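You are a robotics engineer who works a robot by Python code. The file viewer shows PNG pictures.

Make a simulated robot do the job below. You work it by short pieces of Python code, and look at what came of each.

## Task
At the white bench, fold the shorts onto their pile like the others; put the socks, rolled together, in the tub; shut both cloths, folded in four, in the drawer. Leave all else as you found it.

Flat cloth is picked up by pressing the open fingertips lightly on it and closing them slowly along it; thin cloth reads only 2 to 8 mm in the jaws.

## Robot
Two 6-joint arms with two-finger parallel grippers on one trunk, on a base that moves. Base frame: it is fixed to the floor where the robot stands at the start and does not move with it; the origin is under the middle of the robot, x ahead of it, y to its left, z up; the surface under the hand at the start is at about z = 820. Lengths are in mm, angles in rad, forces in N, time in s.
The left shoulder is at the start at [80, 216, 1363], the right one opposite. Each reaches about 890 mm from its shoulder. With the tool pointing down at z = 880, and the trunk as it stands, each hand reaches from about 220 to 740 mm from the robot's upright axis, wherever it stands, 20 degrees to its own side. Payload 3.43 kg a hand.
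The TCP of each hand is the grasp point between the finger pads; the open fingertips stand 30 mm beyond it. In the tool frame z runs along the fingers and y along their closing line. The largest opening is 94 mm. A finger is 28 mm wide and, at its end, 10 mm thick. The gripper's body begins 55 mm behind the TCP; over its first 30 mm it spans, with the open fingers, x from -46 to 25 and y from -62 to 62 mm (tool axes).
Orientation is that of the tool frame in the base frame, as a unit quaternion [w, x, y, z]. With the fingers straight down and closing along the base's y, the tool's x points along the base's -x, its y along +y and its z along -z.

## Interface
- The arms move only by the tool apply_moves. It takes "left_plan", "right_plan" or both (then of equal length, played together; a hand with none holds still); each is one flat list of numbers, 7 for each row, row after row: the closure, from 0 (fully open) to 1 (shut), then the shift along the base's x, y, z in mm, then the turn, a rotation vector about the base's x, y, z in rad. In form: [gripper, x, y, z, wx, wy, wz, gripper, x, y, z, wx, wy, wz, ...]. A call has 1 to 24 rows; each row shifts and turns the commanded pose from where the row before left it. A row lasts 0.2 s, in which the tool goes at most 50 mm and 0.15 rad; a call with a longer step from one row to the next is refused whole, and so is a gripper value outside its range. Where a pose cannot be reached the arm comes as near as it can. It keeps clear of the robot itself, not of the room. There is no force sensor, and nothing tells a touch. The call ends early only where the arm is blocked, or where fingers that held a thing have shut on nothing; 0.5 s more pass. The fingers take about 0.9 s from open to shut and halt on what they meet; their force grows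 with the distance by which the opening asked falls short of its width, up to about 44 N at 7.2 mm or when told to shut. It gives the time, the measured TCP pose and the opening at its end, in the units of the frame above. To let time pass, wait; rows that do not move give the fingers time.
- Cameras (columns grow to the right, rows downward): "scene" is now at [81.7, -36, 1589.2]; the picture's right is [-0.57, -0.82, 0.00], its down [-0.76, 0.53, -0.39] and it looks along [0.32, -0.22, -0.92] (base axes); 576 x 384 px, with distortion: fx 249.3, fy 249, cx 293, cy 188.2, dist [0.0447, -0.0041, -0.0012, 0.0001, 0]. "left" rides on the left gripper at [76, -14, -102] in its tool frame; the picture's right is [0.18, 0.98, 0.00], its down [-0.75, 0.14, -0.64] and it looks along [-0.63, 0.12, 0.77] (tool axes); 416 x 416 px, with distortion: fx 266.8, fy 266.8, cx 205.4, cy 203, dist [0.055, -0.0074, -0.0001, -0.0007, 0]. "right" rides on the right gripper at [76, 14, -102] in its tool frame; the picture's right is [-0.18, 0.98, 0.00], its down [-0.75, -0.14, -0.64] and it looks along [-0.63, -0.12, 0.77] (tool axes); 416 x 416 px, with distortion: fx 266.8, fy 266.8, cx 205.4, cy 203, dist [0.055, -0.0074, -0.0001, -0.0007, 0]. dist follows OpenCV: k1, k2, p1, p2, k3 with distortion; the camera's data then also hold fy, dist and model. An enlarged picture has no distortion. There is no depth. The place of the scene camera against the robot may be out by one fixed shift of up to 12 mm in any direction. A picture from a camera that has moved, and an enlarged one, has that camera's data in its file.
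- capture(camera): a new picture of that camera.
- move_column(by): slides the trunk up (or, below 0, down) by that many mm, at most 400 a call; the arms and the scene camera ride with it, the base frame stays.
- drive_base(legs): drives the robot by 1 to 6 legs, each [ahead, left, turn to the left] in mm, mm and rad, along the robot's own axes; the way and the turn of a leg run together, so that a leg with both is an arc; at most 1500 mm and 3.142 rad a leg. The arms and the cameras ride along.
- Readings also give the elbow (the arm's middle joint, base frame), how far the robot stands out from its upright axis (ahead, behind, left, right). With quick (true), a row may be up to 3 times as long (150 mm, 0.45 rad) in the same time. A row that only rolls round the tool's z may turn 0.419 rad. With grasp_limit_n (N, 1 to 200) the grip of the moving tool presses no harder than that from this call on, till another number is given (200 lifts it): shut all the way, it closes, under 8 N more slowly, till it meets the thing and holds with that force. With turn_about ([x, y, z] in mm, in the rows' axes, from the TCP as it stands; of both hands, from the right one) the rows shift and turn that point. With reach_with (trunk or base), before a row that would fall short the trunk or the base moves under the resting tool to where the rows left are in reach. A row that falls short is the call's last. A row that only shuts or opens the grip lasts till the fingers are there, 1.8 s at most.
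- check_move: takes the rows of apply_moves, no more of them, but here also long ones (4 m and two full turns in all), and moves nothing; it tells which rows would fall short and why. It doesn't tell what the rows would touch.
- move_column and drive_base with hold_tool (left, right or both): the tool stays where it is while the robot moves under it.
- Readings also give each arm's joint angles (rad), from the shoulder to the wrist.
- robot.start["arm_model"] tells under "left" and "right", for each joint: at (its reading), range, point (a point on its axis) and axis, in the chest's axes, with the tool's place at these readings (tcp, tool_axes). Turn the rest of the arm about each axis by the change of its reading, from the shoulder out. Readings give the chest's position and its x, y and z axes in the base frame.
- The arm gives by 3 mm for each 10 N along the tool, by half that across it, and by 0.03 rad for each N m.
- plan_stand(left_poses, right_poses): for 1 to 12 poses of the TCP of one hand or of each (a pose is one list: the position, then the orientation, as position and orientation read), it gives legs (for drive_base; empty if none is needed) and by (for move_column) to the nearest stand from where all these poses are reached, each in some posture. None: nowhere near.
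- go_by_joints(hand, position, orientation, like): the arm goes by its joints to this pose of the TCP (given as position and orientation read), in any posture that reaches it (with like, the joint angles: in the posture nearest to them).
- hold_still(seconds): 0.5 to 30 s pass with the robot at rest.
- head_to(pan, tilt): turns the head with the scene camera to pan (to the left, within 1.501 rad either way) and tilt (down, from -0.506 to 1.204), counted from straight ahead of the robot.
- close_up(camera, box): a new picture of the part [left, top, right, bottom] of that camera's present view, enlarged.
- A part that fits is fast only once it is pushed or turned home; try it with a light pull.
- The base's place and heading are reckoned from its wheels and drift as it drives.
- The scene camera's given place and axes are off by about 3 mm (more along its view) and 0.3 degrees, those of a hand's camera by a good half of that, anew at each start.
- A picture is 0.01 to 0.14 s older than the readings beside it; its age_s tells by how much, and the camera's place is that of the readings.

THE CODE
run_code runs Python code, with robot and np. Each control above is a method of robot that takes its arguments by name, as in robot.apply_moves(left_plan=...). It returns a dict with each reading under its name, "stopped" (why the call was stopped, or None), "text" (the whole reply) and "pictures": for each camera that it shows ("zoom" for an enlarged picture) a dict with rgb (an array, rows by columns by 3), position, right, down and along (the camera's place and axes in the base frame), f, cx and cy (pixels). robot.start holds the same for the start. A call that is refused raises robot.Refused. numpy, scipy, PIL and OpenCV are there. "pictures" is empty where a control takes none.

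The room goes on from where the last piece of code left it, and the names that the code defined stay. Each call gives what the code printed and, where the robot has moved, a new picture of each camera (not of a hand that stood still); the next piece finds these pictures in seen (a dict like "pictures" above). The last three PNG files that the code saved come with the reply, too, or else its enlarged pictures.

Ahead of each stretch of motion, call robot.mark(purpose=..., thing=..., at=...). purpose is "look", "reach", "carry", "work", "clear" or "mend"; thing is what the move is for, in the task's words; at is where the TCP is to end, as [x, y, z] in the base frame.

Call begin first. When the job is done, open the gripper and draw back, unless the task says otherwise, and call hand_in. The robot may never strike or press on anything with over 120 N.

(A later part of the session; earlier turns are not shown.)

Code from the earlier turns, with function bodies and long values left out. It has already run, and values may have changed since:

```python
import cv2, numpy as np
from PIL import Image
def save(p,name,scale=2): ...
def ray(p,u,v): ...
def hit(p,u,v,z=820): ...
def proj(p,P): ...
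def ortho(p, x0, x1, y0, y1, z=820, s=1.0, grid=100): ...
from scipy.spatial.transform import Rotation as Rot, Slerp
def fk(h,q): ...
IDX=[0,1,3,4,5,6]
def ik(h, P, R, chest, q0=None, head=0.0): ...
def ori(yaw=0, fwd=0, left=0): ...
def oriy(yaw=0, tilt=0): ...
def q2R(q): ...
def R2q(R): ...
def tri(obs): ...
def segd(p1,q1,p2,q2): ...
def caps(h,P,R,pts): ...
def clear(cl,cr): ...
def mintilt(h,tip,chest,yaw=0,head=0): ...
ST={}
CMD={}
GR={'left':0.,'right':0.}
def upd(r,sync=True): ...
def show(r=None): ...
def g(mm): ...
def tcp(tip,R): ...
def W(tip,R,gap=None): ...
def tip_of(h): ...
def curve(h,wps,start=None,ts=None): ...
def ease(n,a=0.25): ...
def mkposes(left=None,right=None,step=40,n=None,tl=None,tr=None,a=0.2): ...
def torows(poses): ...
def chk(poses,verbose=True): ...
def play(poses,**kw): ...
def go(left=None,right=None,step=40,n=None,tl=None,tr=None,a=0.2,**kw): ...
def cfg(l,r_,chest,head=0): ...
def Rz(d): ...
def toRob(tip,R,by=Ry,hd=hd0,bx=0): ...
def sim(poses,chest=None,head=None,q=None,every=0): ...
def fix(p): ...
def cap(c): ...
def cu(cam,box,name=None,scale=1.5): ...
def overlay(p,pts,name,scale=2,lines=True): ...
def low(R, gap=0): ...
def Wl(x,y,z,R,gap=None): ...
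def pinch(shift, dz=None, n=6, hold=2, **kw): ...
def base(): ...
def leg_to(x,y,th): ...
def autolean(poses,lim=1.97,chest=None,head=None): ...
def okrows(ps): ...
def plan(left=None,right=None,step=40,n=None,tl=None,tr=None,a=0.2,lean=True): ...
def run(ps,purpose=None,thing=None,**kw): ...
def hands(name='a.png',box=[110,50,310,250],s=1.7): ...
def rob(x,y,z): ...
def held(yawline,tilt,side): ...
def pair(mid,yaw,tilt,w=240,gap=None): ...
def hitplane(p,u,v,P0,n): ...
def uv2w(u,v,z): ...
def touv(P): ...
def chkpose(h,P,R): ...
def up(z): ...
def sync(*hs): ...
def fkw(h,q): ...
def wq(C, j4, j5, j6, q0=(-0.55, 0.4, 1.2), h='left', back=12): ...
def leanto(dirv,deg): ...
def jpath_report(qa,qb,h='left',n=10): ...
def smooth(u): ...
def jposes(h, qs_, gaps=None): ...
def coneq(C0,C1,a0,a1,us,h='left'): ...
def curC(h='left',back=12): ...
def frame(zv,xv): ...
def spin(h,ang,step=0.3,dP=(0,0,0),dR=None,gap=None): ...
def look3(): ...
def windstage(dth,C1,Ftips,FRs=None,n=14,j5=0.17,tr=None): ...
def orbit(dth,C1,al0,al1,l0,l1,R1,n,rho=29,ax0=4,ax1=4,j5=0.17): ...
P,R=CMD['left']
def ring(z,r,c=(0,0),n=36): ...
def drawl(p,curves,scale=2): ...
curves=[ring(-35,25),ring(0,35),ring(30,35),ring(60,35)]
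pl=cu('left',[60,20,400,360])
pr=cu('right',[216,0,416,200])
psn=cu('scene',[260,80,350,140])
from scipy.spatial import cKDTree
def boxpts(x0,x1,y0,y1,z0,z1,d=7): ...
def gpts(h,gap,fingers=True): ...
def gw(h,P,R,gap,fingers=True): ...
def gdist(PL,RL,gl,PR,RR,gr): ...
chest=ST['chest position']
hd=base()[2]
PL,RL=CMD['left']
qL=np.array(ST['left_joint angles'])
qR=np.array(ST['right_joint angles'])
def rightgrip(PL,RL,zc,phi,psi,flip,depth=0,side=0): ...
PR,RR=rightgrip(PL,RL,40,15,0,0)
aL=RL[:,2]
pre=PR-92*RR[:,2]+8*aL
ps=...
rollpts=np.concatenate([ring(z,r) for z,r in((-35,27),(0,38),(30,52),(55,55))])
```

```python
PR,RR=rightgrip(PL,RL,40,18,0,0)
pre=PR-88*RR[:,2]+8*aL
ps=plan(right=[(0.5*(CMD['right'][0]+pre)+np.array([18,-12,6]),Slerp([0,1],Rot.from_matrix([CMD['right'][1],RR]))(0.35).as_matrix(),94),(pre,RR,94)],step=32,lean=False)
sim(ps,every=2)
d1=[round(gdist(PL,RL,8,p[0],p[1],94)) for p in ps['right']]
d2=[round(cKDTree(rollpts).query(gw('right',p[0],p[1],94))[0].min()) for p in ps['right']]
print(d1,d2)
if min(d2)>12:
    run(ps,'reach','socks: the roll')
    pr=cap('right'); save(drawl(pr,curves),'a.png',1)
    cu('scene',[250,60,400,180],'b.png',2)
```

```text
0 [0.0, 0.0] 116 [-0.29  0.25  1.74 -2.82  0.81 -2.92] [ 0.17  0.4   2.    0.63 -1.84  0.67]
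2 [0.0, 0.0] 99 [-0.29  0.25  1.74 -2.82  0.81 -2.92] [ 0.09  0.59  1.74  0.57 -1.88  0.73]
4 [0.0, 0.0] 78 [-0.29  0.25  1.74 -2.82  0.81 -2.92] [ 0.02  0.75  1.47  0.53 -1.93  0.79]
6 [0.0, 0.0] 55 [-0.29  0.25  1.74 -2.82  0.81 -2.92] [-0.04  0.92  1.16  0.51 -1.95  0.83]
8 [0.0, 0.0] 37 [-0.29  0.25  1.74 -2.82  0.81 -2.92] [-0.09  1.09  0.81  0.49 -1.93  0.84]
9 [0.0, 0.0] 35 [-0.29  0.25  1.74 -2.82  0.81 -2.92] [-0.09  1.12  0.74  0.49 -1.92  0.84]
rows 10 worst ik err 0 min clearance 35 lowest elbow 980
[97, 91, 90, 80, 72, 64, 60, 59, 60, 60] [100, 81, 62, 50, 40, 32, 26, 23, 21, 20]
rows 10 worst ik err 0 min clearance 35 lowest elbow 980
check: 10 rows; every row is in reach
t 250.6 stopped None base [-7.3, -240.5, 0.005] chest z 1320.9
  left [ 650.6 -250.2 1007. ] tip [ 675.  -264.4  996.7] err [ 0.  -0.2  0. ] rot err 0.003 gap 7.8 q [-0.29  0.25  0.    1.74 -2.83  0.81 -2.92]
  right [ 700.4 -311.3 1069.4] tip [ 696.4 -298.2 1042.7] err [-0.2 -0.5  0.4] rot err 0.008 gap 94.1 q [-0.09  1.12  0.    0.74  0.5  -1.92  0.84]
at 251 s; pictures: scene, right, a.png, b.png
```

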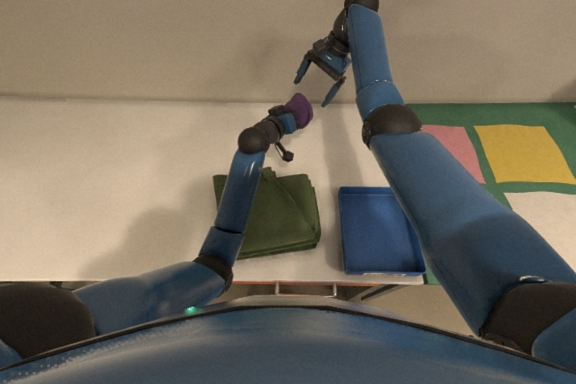

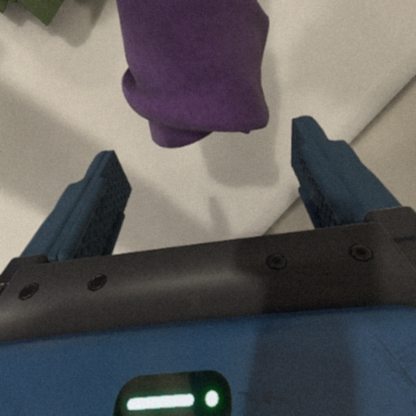

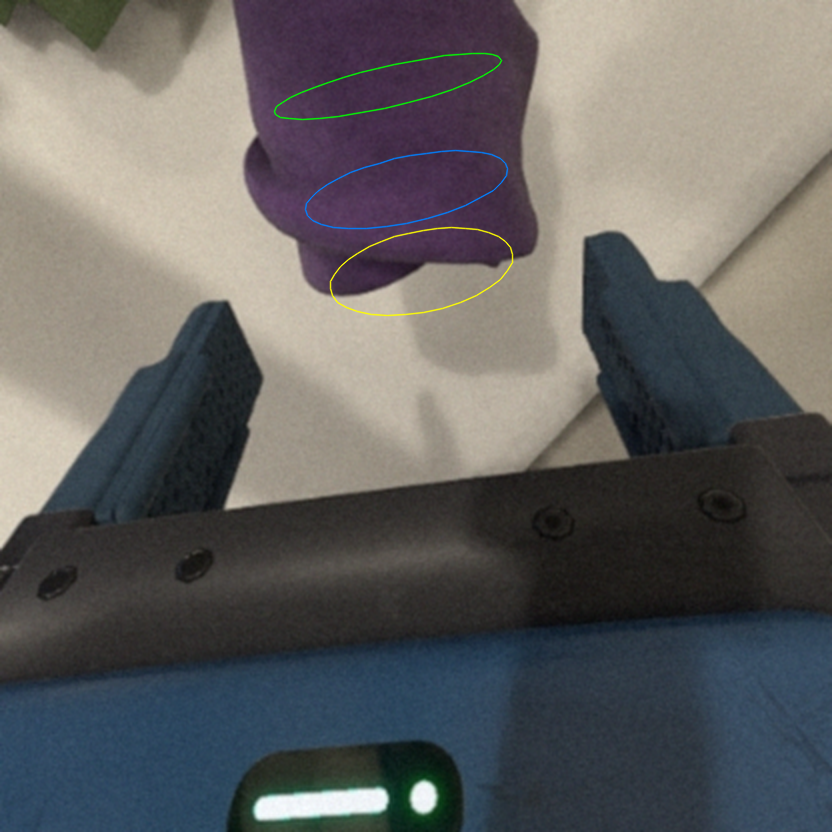

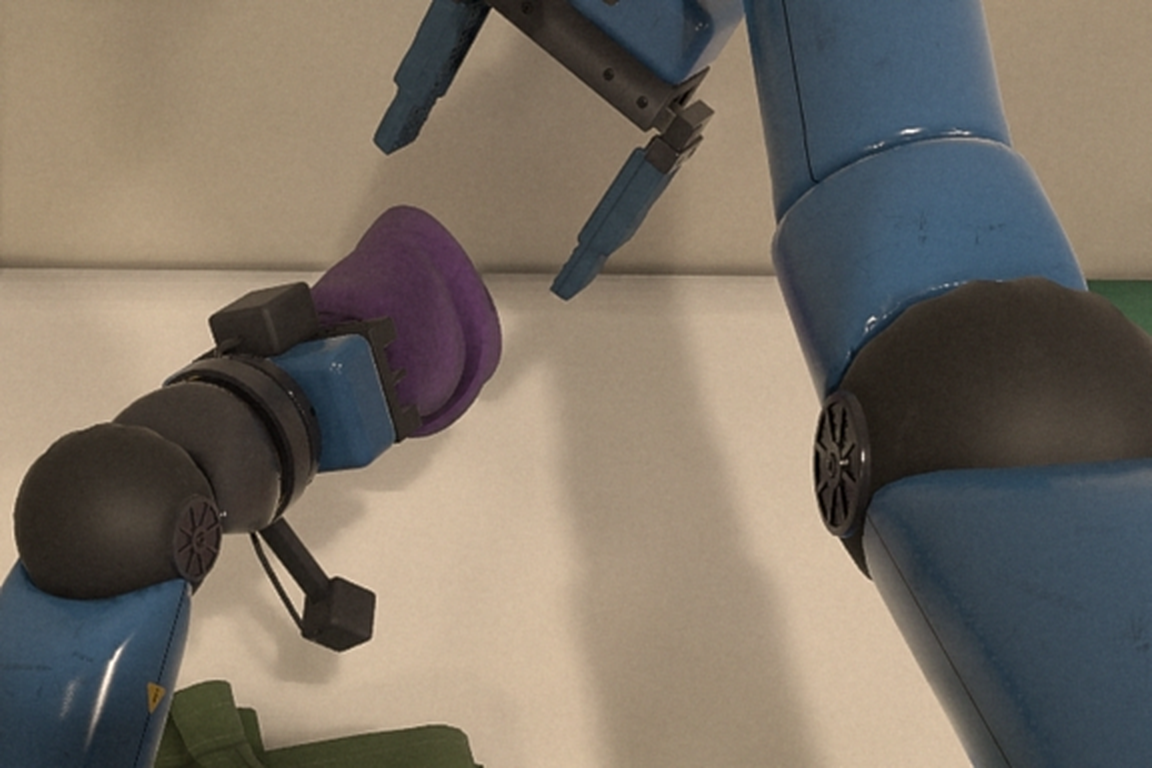

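```python
PG,RG=rightgrip(PL,RL,40,18,0,0,depth=-8,side=-3)
print(PG,(PG-PL)@RL)
mid=PG-40*RG[:,2]+15*aL
mid2=PG-8*RG[:,2]+10*aL
ps=plan(right=[(mid,RG,94),(mid2,RG,94),(PG,RG,94)],step=14,lean=False)
print([round(gdist(PL,RL,8,p[0],p[1],94)) for p in ps['right']])
run(ps,'reach','socks: the roll')
pr=cap('right'); save(drawl(pr,curves),'a.png',1)
cu('scene',[250,60,400,180],'b.png',2); cu('left',[20,0,416,396],'c.png',2)
```

```text
[ 682.31011192 -274.72302749  999.50061913] [-3.1164086  -7.95537538 40.        ]
[57, 48, 39, 32, 26, 25, 24, 24]
rows 8 worst ik err 0 min clearance -18 lowest elbow 980
check: 8 rows; every row is in reach
t 252.6 stopped None base [-7.3, -240.5, 0.005] chest z 1320.9
  left [ 650.6 -250.1 1007.1] tip [ 674.9 -264.4  996.9] err [ 0.  -0.1  0.1] rot err 0.003 gap 7.8 q [-0.29  0.25  0.    1.74 -2.83  0.81 -2.92]
  right [ 681.8 -275.4  999.6] tip [ 677.9 -262.3  972.9] err [-0.5 -0.7  0.1] rot err 0.006 gap 94.1 q [-0.15  1.    0.    0.78  0.48 -1.81  0.84]
at 253 s; pictures: scene, right, a.png, b.png, c.png
```

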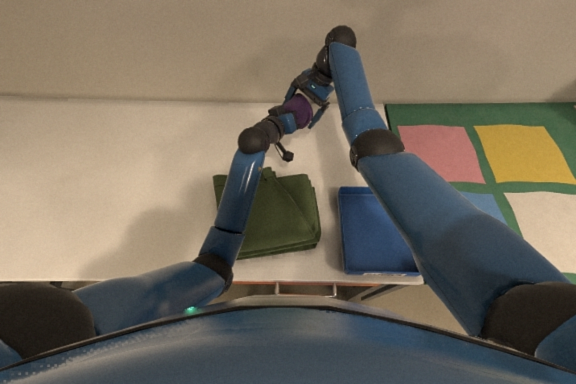

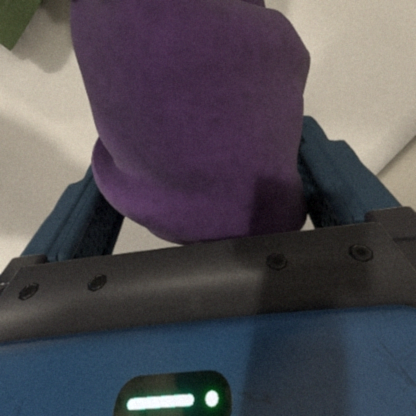

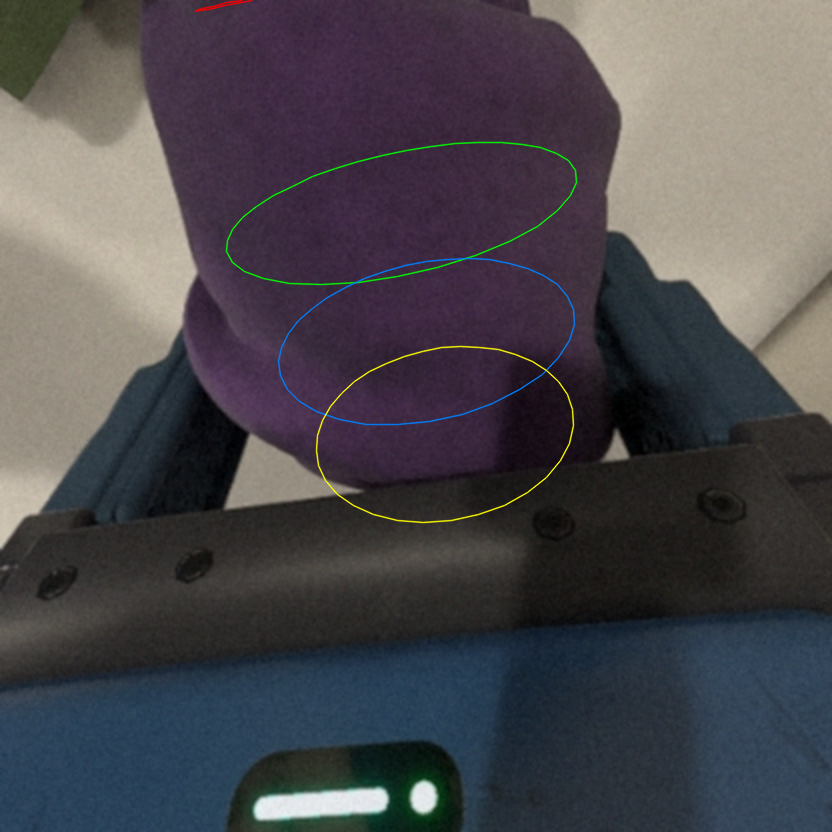

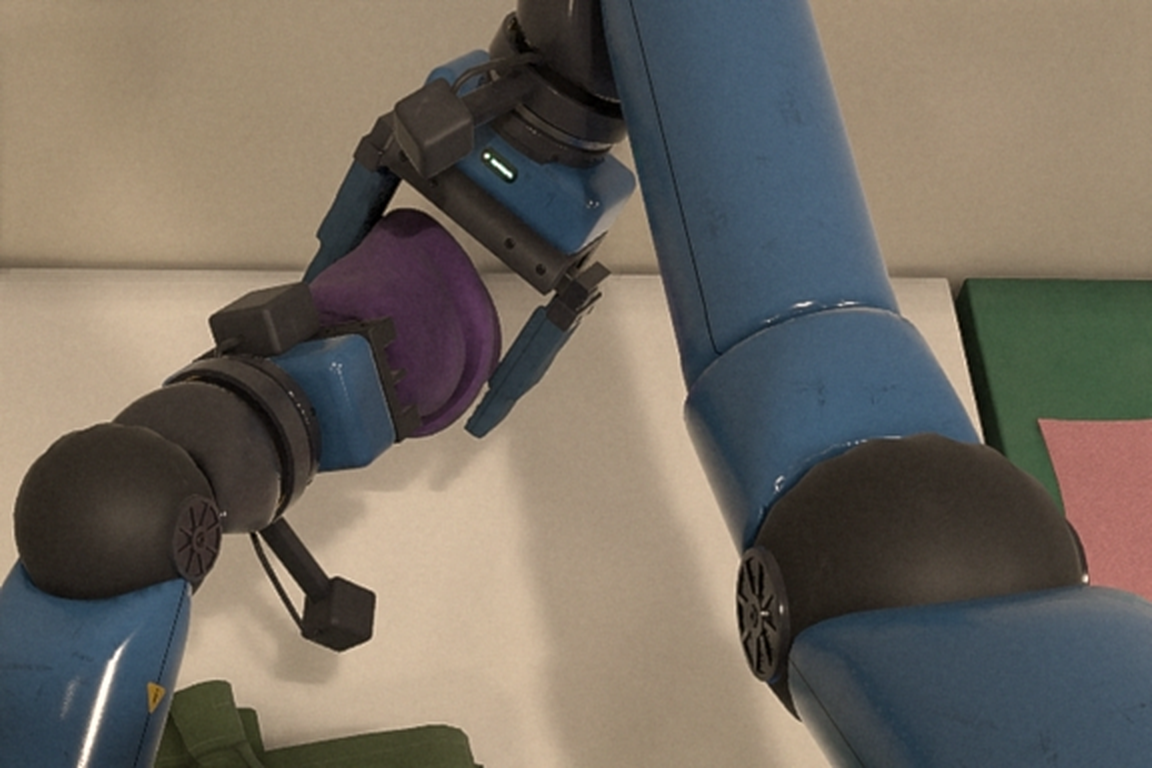

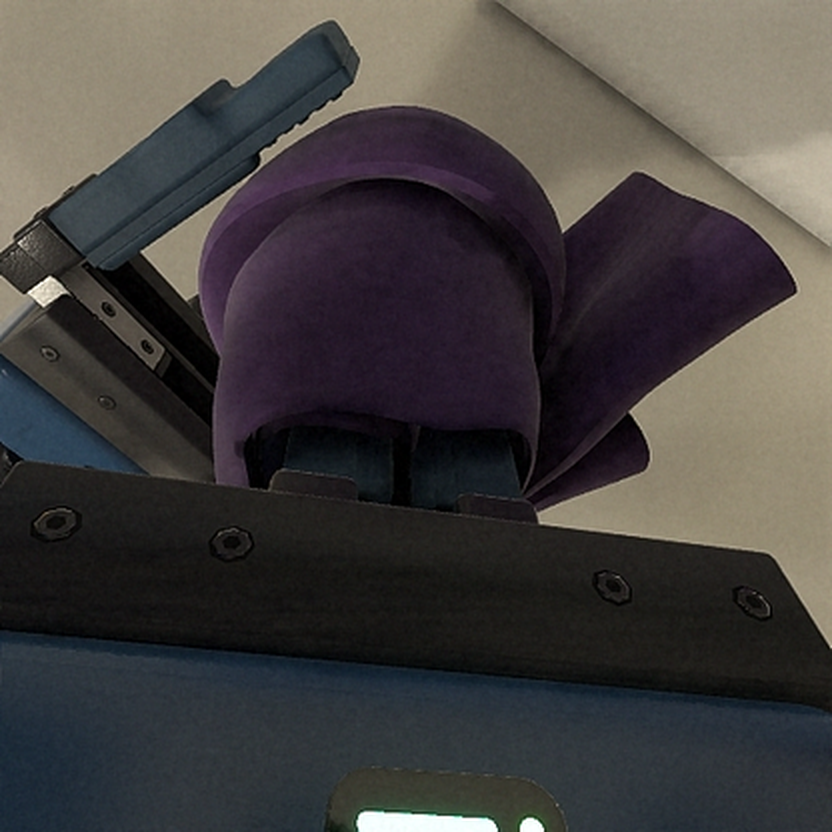

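```python
zc=cu('left',[20,0,416,396])
a=RL[:,2]; l=np.cross([0,0,1.],a); l/=np.linalg.norm(l); u=np.cross(a,l)
B=np.stack([a,l,u],1)
for nm,(uu,vv) in dict(faredge=(565,240),farcorner=(640,172),nearcorner=(795,290),nearedge=(545,490),c2=(648,465),c2b=(632,415)).items():
    print(nm,[((hitplane(zc,uu/2,vv/2,PL+l*d,l)-PL)@B).round() for d in(20,30,40,50)])
sync('right'); PRn,RRn=CMD['right']
for s in(1,-1): print('finger tip',((PRn+RRn@[0,s*47,30]-PL)@B).round(),'pad',((PRn+RRn@[0,s*47,0]-PL)@B).round())
```

```text
faredge [array([ 38.,  20., -44.]), array([ 58.,  30., -42.]), array([ 78.,  40., -40.]), array([ 98.,  50., -38.])]
farcorner [array([ 38.,  20., -66.]), array([ 57.,  30., -67.]), array([ 77.,  40., -68.]), array([ 97.,  50., -69.])]
nearcorner [array([-25.,  20., -68.]), array([-14.,  30., -69.]), array([ -3.,  40., -71.]), array([  8.,  50., -72.])]
nearedge [array([-31.,  20., -20.]), array([-20.,  30., -14.]), array([-10.,  40.,  -9.]), array([-0., 50., -3.])]
c2 [array([-39.,  20., -38.]), array([-29.,  30., -35.]), array([-20.,  40., -32.]), array([-11.,  50., -29.])]
c2b [array([-27.,  20., -39.]), array([-17.,  30., -36.]), array([ -6.,  40., -34.]), array([  5.,  50., -31.])]
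finger tip [40. 48. -7.] pad [40. 38. 21.]
finger tip [ 40. -41. -36.] pad [ 40. -51.  -8.]
at 253 s; pictures: 377_zoom.png
```

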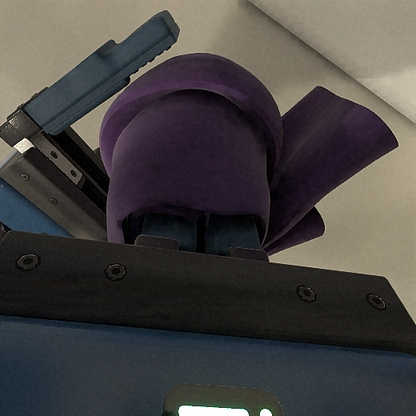

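```python
robot.mark(purpose='reach',thing='socks: take hold of the roll',at=[round(float(x)) for x in PG])
P0,R0r=CMD['right']
PG2,_=rightgrip(PL,RL,38,18,0,0,depth=-3,side=-2)
gs=[88,80,72,65,58,58,58]
ps={'right':[(P0+(PG2-P0)*min(1,(i+1)/3),R0r,g(x)) for i,x in enumerate(gs)]}
play(ps); show()
cu('right',[0,0,416,416],'a.png',2)
cu('scene',[250,60,400,180],'b.png',2); cu('left',[20,0,416,396],'c.png',2)
```

```text
t 254.6 stopped None base [-7.3, -240.5, 0.005] chest z 1320.9
  left [ 649.9 -250.6 1006.6] tip [ 674.2 -264.9  996.3] err [-0.7 -0.6 -0.4] rot err 0.004 gap 7.6 q [-0.29  0.25  0.    1.75 -2.82  0.82 -2.92]
  right [ 681.1 -270.3  996.4] tip [ 677.2 -257.1  969.7] err [0.5 0.5 0.4] rot err 0.005 gap 58.0 q [-0.15  1.    0.    0.77  0.48 -1.8   0.85]
at 255 s; pictures: scene, right, a.png, b.png, c.png
```

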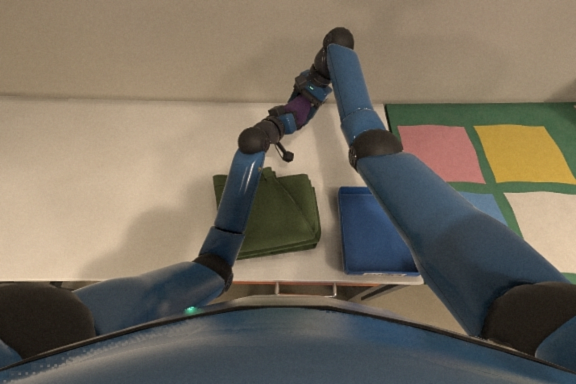

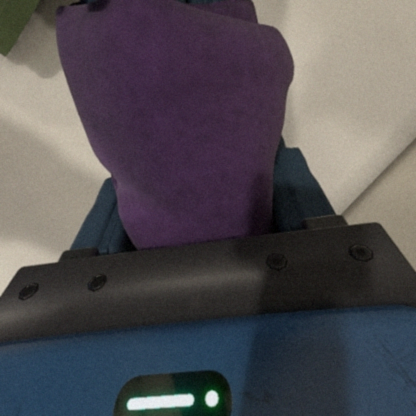

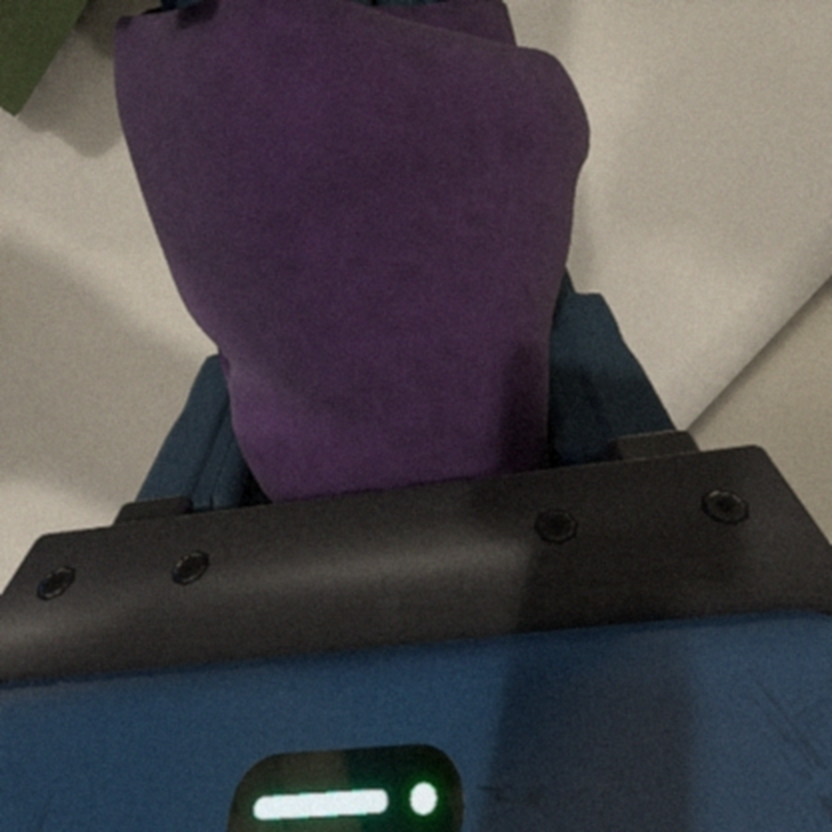

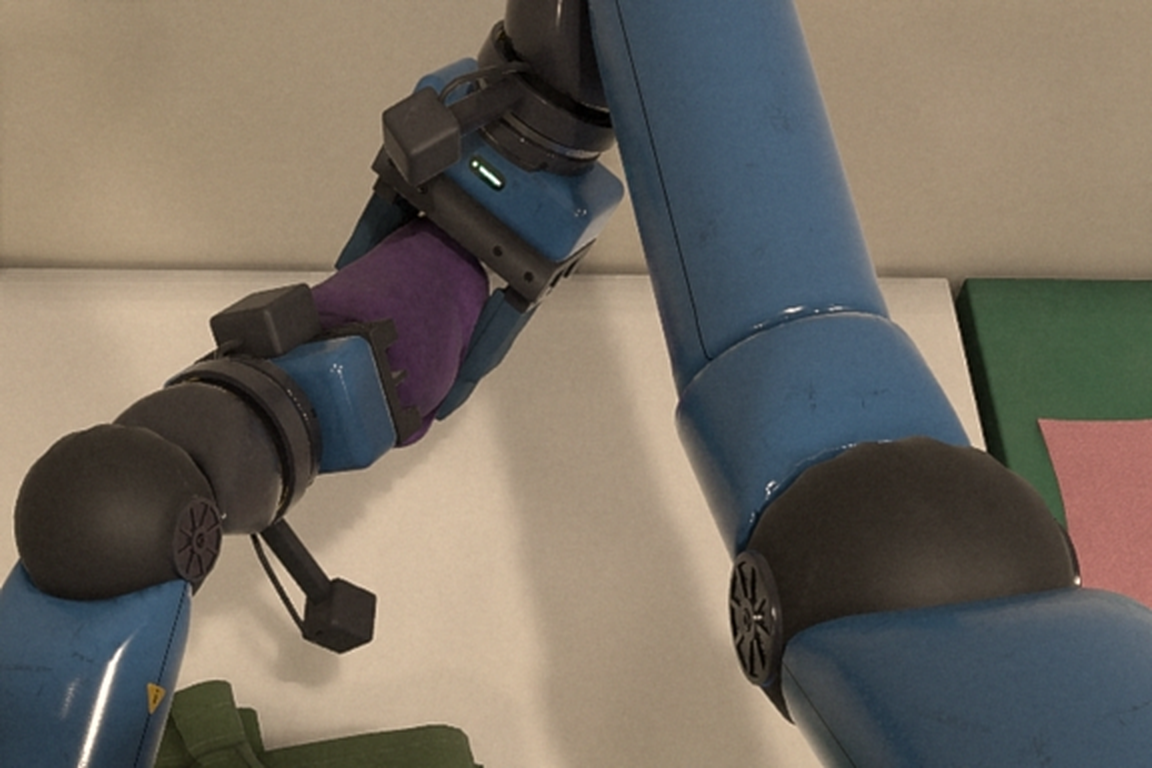

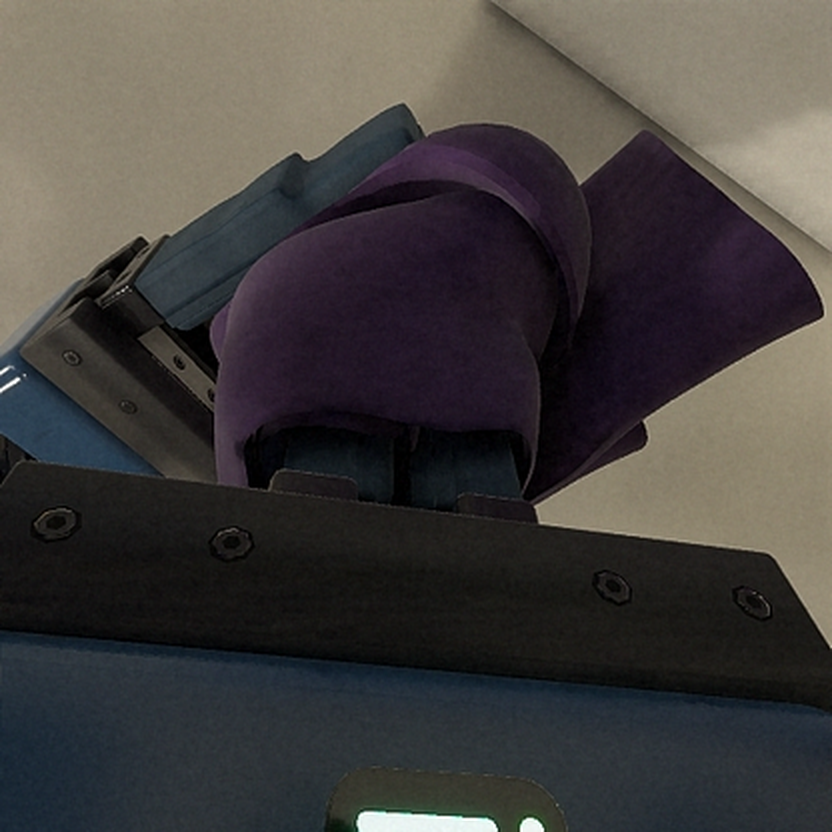

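```python
robot.mark(purpose='clear',thing='socks: draw the left fingers out of the roll',at=[round(float(x)) for x in PL-100*aL])
Pl0,Rl0=CMD['left']; Pr0,Rr0=CMD['right']
def Lp(rot,back,gap): return (Pl0-back*aL,Rl0@Rot.from_rotvec([0,0,-rot]).as_matrix(),g(gap))
Ls=[Lp(0.12,0,0),Lp(0.3,0,0),Lp(0.48,0,0),Lp(0.6,0,0),Lp(0.6,0,13),Lp(0.6,0,13),Lp(0.6,2,13),Lp(0.6,6,13),Lp(0.6,10,13),Lp(0.6,10,13),Lp(0.6,10,13),Lp(0.6,10,13),Lp(0.6,10,13),Lp(0.6,10,13)]
Rg=[58,58,56,54,54,54,54,54,50,44,38,32,32,32]
ps={'left':Ls,'right':[(Pr0,Rr0,g(x)) for x in Rg]}
print([round(cKDTree(gw('left',a_[0],a_[1],13,False)).query(gw('right',Pr0,Rr0,50))[0].min()) for a_ in Ls[:5]])
sim(ps); play(ps); show()
cu('right',[0,0,416,416],'a.png',2)
cu('scene',[250,60,400,180],'b.png',2); cu('left',[20,0,416,396],'c.png',2)
```

```text
[31, 29, 29, 31, 31]
rows 14 worst ik err 0 min clearance -20 lowest elbow 977
STOPPED: stopped in row 5 (right hand): the held thing left the tool; the commanded pose is now the measured one
time: 256.1
left_position: [650.1, -250.0, 1007.0]
left_orientation: [0.39, -0.237, 0.786, -0.416]
left_finger_gap: 12.6
left_joint angles: [-0.293, 0.253, 0.0, 1.751, -2.836, 0.822, -2.327]
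left_elbow: [192.0, -67.0, 980.0]
right_position: [681.0, -270.3, 996.3]
right_orientation: [-0.127, 0.281, 0.931, 0.196]
right_finger_gap: 53.5
right_joint angles: [-0.155, 0.99, 0.0, 0.78, 0.482, -1.801, 0.852]
right_elbow: [392.0, -411.0, 1153.0]
left joints allow a turn about the tool's z of: [0.698, -5.236]
right joints allow a turn about the tool's z of: [2.094, -3.84]
trunk travel left (down, up): [-652.0, 188.0]
robot x, y, heading: [-7.3, -240.5, 0.005]
stands out: [760.0, 400.0, 350.0, 380.0]
chest position: [-7.8, -247.4, 1320.9]
chest axes: [[1.0, 0.0052, -0.0005], [-0.0052, 1.0, 0.0], [0.0005, 0.0, 1.0]]
head pan, tilt: [0.002, 1.051]
stopped in row 5 (right hand): the held thing left the tool; the commanded pose is now the measured one
Traceback (most recent call last):
  File "code105", line 8, in <module>
    sim(ps); play(ps); show()
             ~~~~^^^^
  File "code8", line 70, in play
    print('STOPPED:',r['stopped']); print(r['text']); upd(r); raise RuntimeError('stopped')
                                                              ^^^^^^^^^^^^^^^^^^^^^^^^^^^^^
RuntimeError: stopped
at 256 s; pictures: scene, right, left
```

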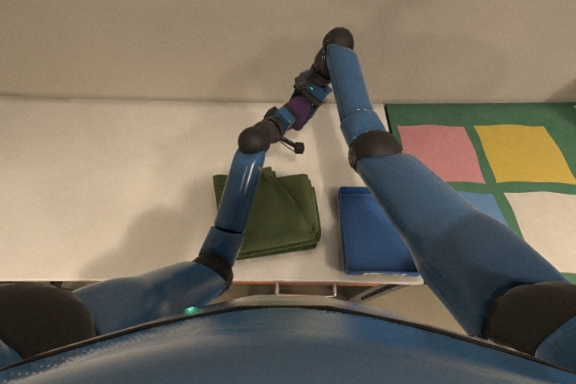

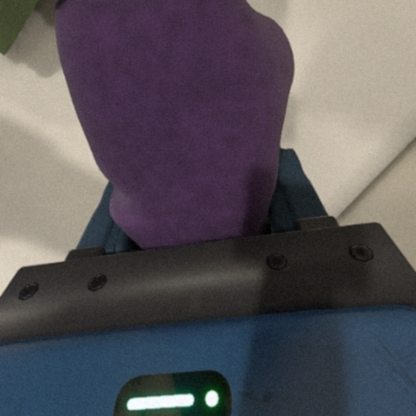

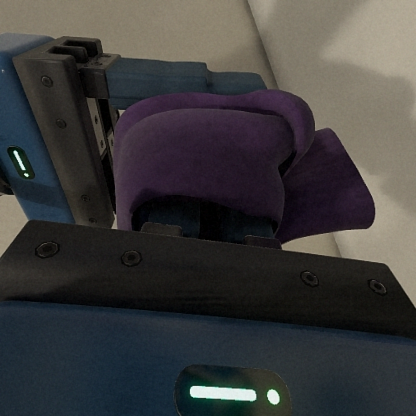

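```python
Pl0,Rl0=CMD['left']; Pr0,Rr0=CMD['right']
GR['left']=g(13); GR['right']=g(54)
Ls=[(Pl0-b*aL,Rl0,g(13)) for b in(2,6,10,10,10,10,10,10)]
Rg=[54,54,49,43,37,31,31,31]
ps={'left':Ls,'right':[(Pr0,Rr0,g(x)) for x in Rg]}
try: play(ps)
except RuntimeError as e: print(e)
show()
cu('right',[0,0,416,416],'a.png',2)
cu('scene',[250,60,400,180],'b.png',2); cu('left',[20,0,416,396],'c.png',2)
```

```text
t 259.5 stopped None base [-7.3, -240.5, 0.005] chest z 1320.9
  left [ 640.1 -245.2 1010.9] tip [ 664.4 -259.4 1000.4] err [-1.9  0.1  0.5] rot err 0.004 gap 12.6 q [-0.29  0.23  0.    1.8  -2.83  0.85 -2.33]
  right [ 683.  -270.9  996.7] tip [ 679.3 -257.7  970. ] err [ 2.  -0.6  0.4] rot err 0.006 gap 31.1 q [-0.15  1.    0.    0.77  0.48 -1.79  0.84]
at 261 s; pictures: scene, right, left, a.png, b.png, c.png
```

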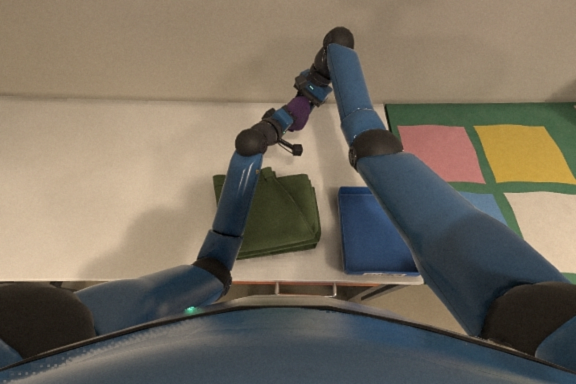

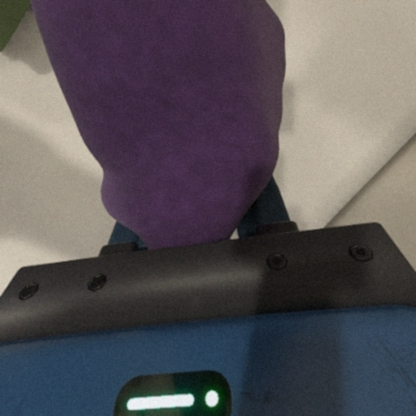

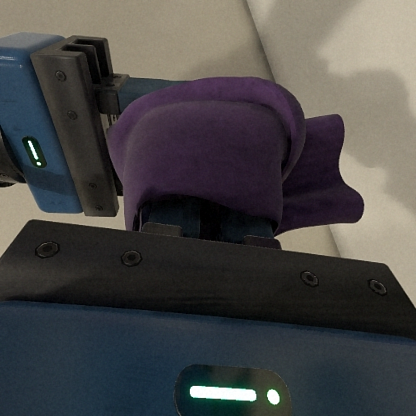

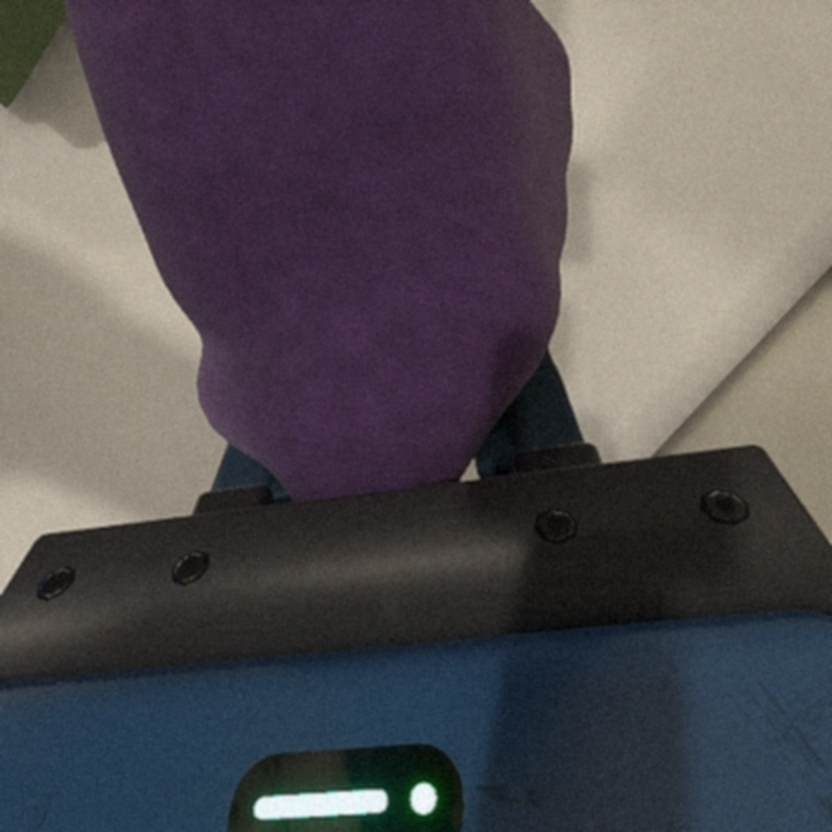

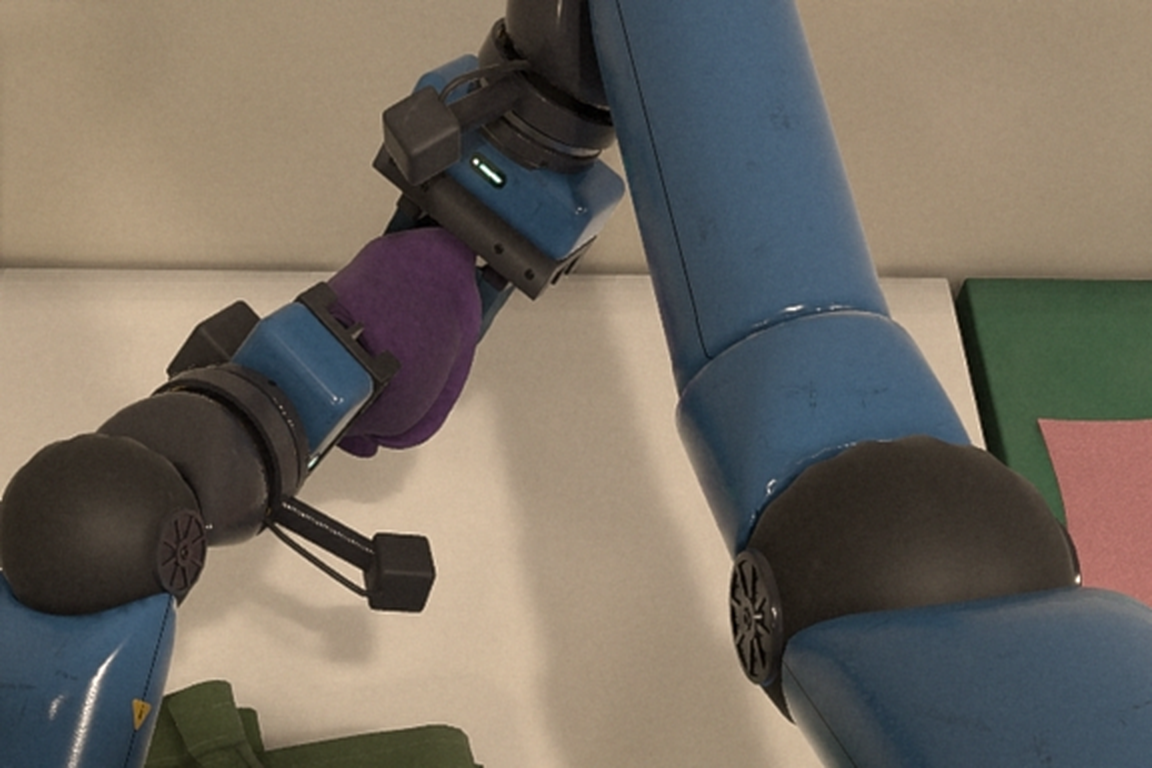

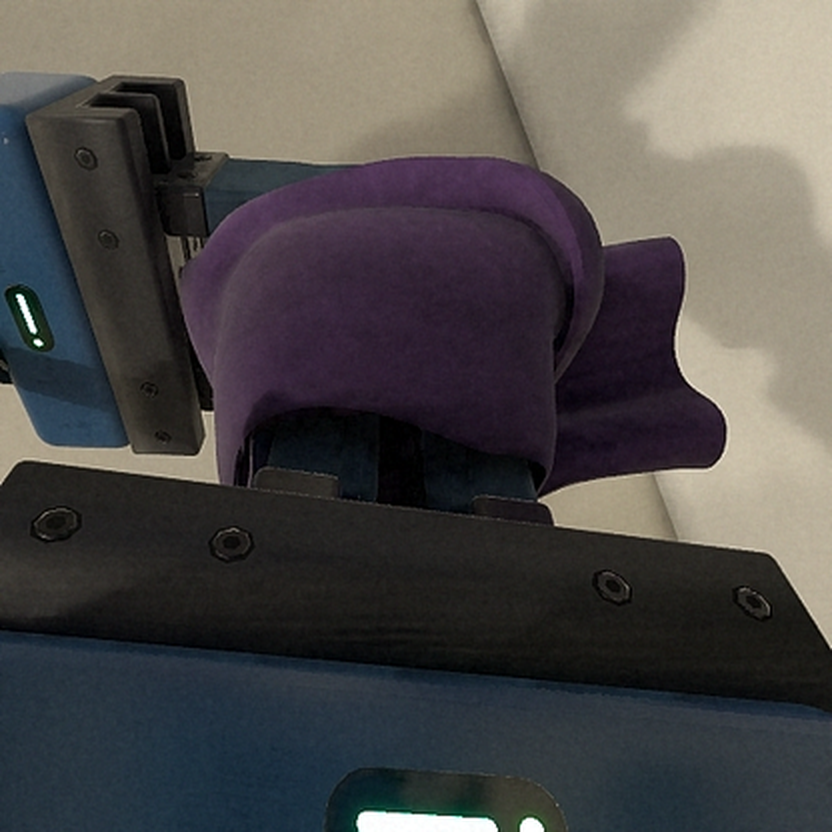

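```python
Pr0,Rr0=CMD['right']
ps={'right':[(Pr0,Rr0,g(x)) for x in (26,21,16,8,0,0)]}
try: play(ps)
except RuntimeError as e: print(e)
show()
cu('right',[0,0,416,416],'a.png',2)
cu('scene',[250,60,400,180],'b.png',2); cu('left',[20,0,416,396],'c.png',2)
```

```text
t 265.3 stopped None base [-7.3, -240.5, 0.005] chest z 1320.9
  left [ 639.8 -244.1 1011.5] tip [ 664.1 -258.2 1001.1] err [-2.2  1.2  1.1] rot err 0.003 gap 12.6 q [-0.29  0.23  0.    1.8  -2.83  0.84 -2.33]
  right [ 683.5 -271.7  996.4] tip [ 679.7 -258.6  969.7] err [ 2.5 -1.4  0.1] rot err 0.005 gap 9.2 q [-0.15  1.    0.    0.75  0.48 -1.79  0.85]
at 265 s; pictures: scene, right, a.png, b.png, c.png
```

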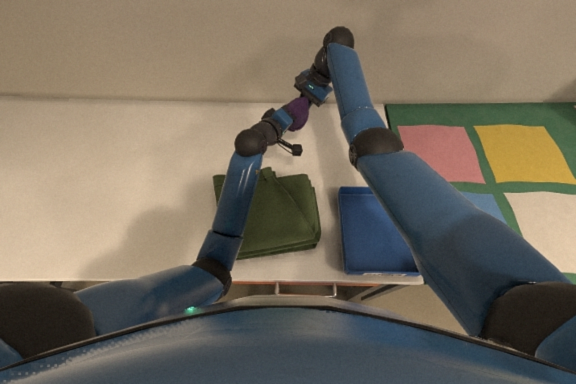

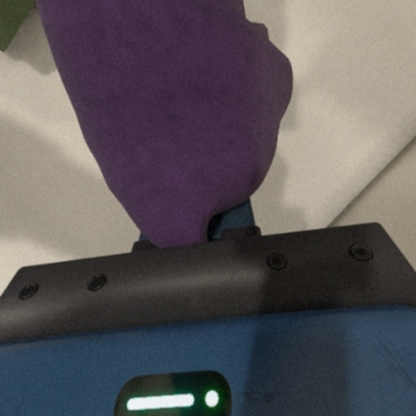

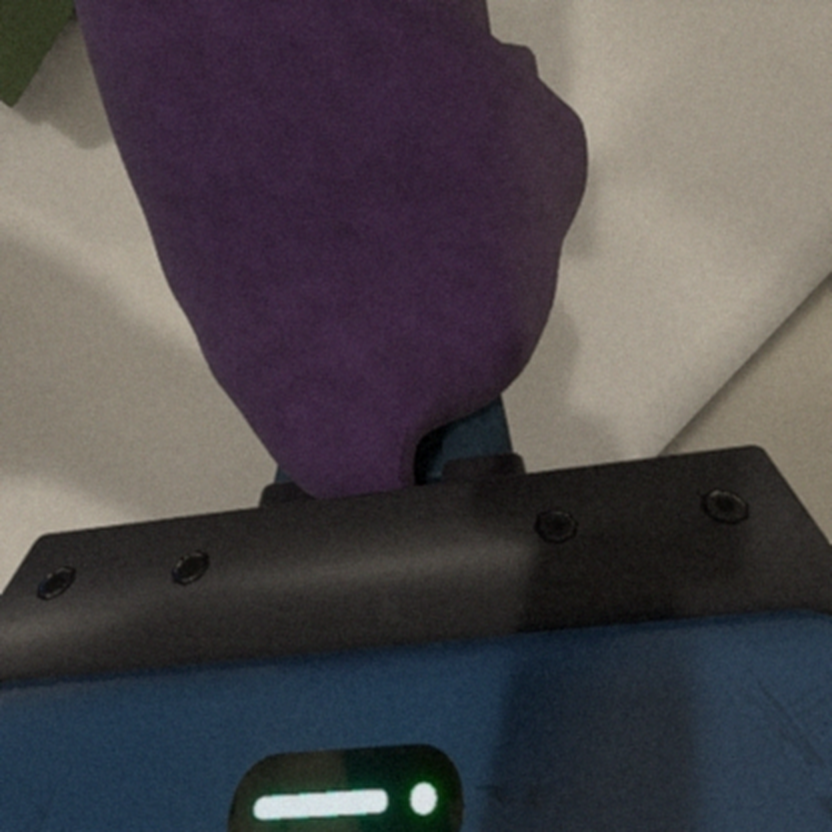

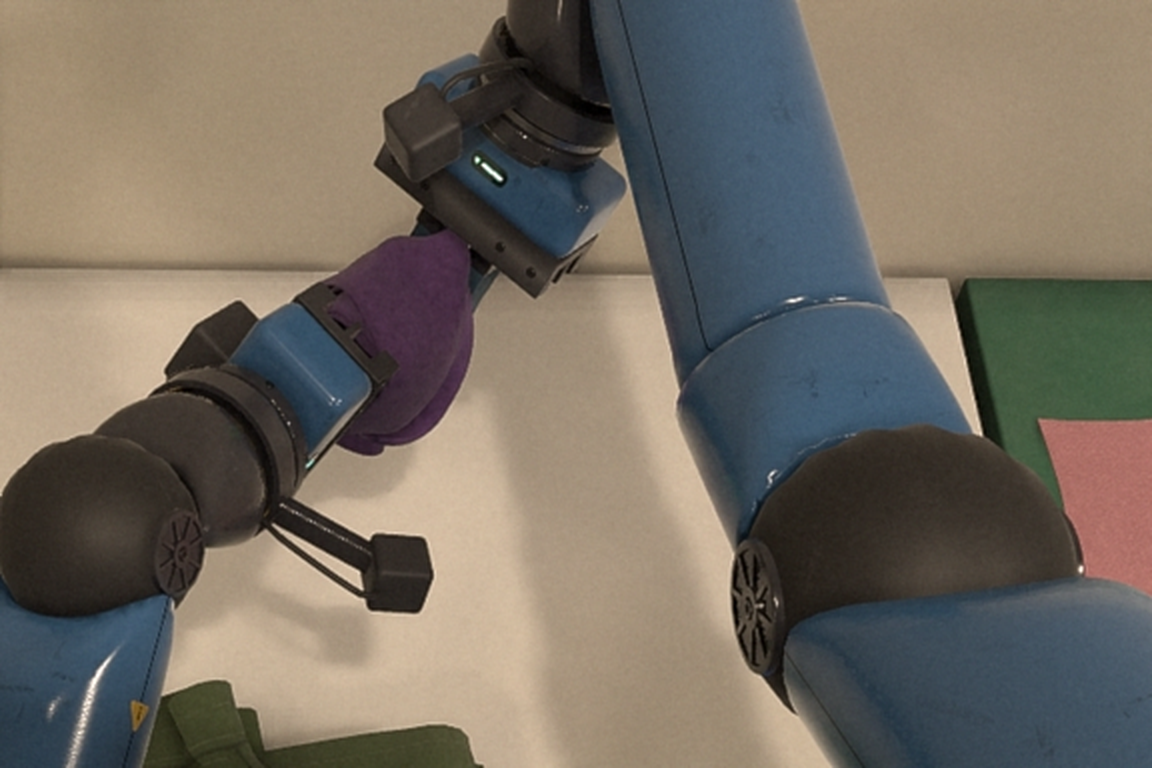

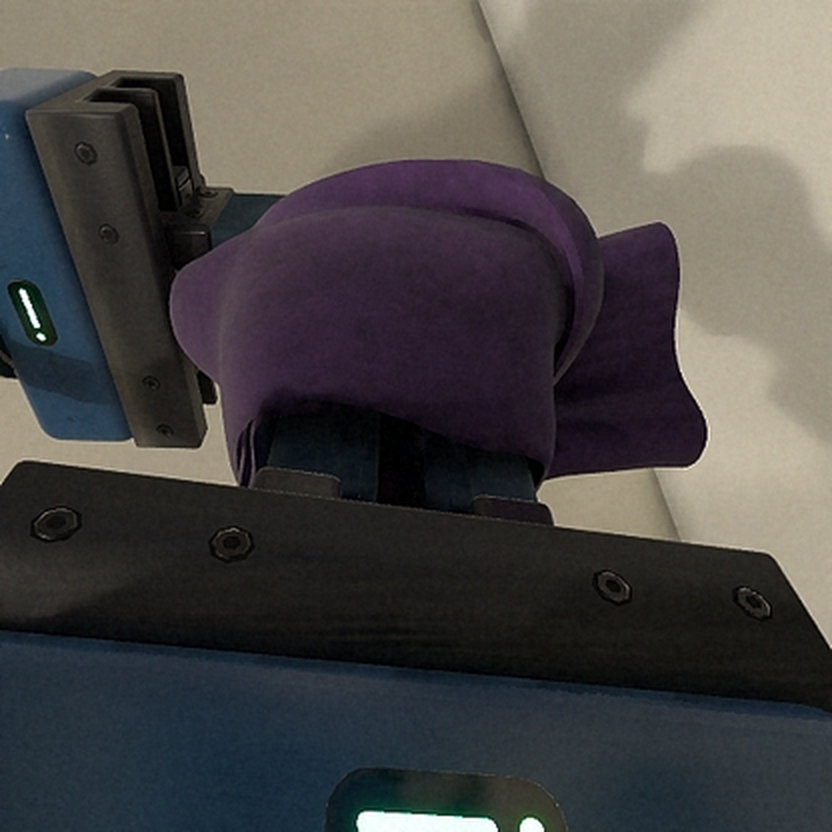

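```python
Pl0,Rl0=CMD['left']
ps={'left':[(Pl0-b*aL,Rl0,g(13)) for b in(3,8,13,18,22)]}
try: play(ps)
except RuntimeError as e: print(e)
show()
cu('right',[0,0,416,416],'a.png',2)
cu('scene',[250,60,400,180],'b.png',2); cu('left',[20,0,416,396],'c.png',2)
```

```text
t 266.8 stopped None base [-7.3, -240.5, 0.005] chest z 1320.9
  left [ 624.5 -235.2 1018.4] tip [ 648.8 -249.3 1007.9] err [ 0.3 -0.4  0.4] rot err 0.002 gap 12.6 q [-0.28  0.19  0.    1.87 -2.84  0.88 -2.32]
  right [ 681.2 -270.1  996. ] tip [ 677.3 -257.1  969.3] err [ 0.2  0.2 -0.3] rot err 0.003 gap 8.8 q [-0.16  1.    0.    0.77  0.48 -1.8   0.85]
at 268 s; pictures: scene, left, a.png, b.png, c.png
```

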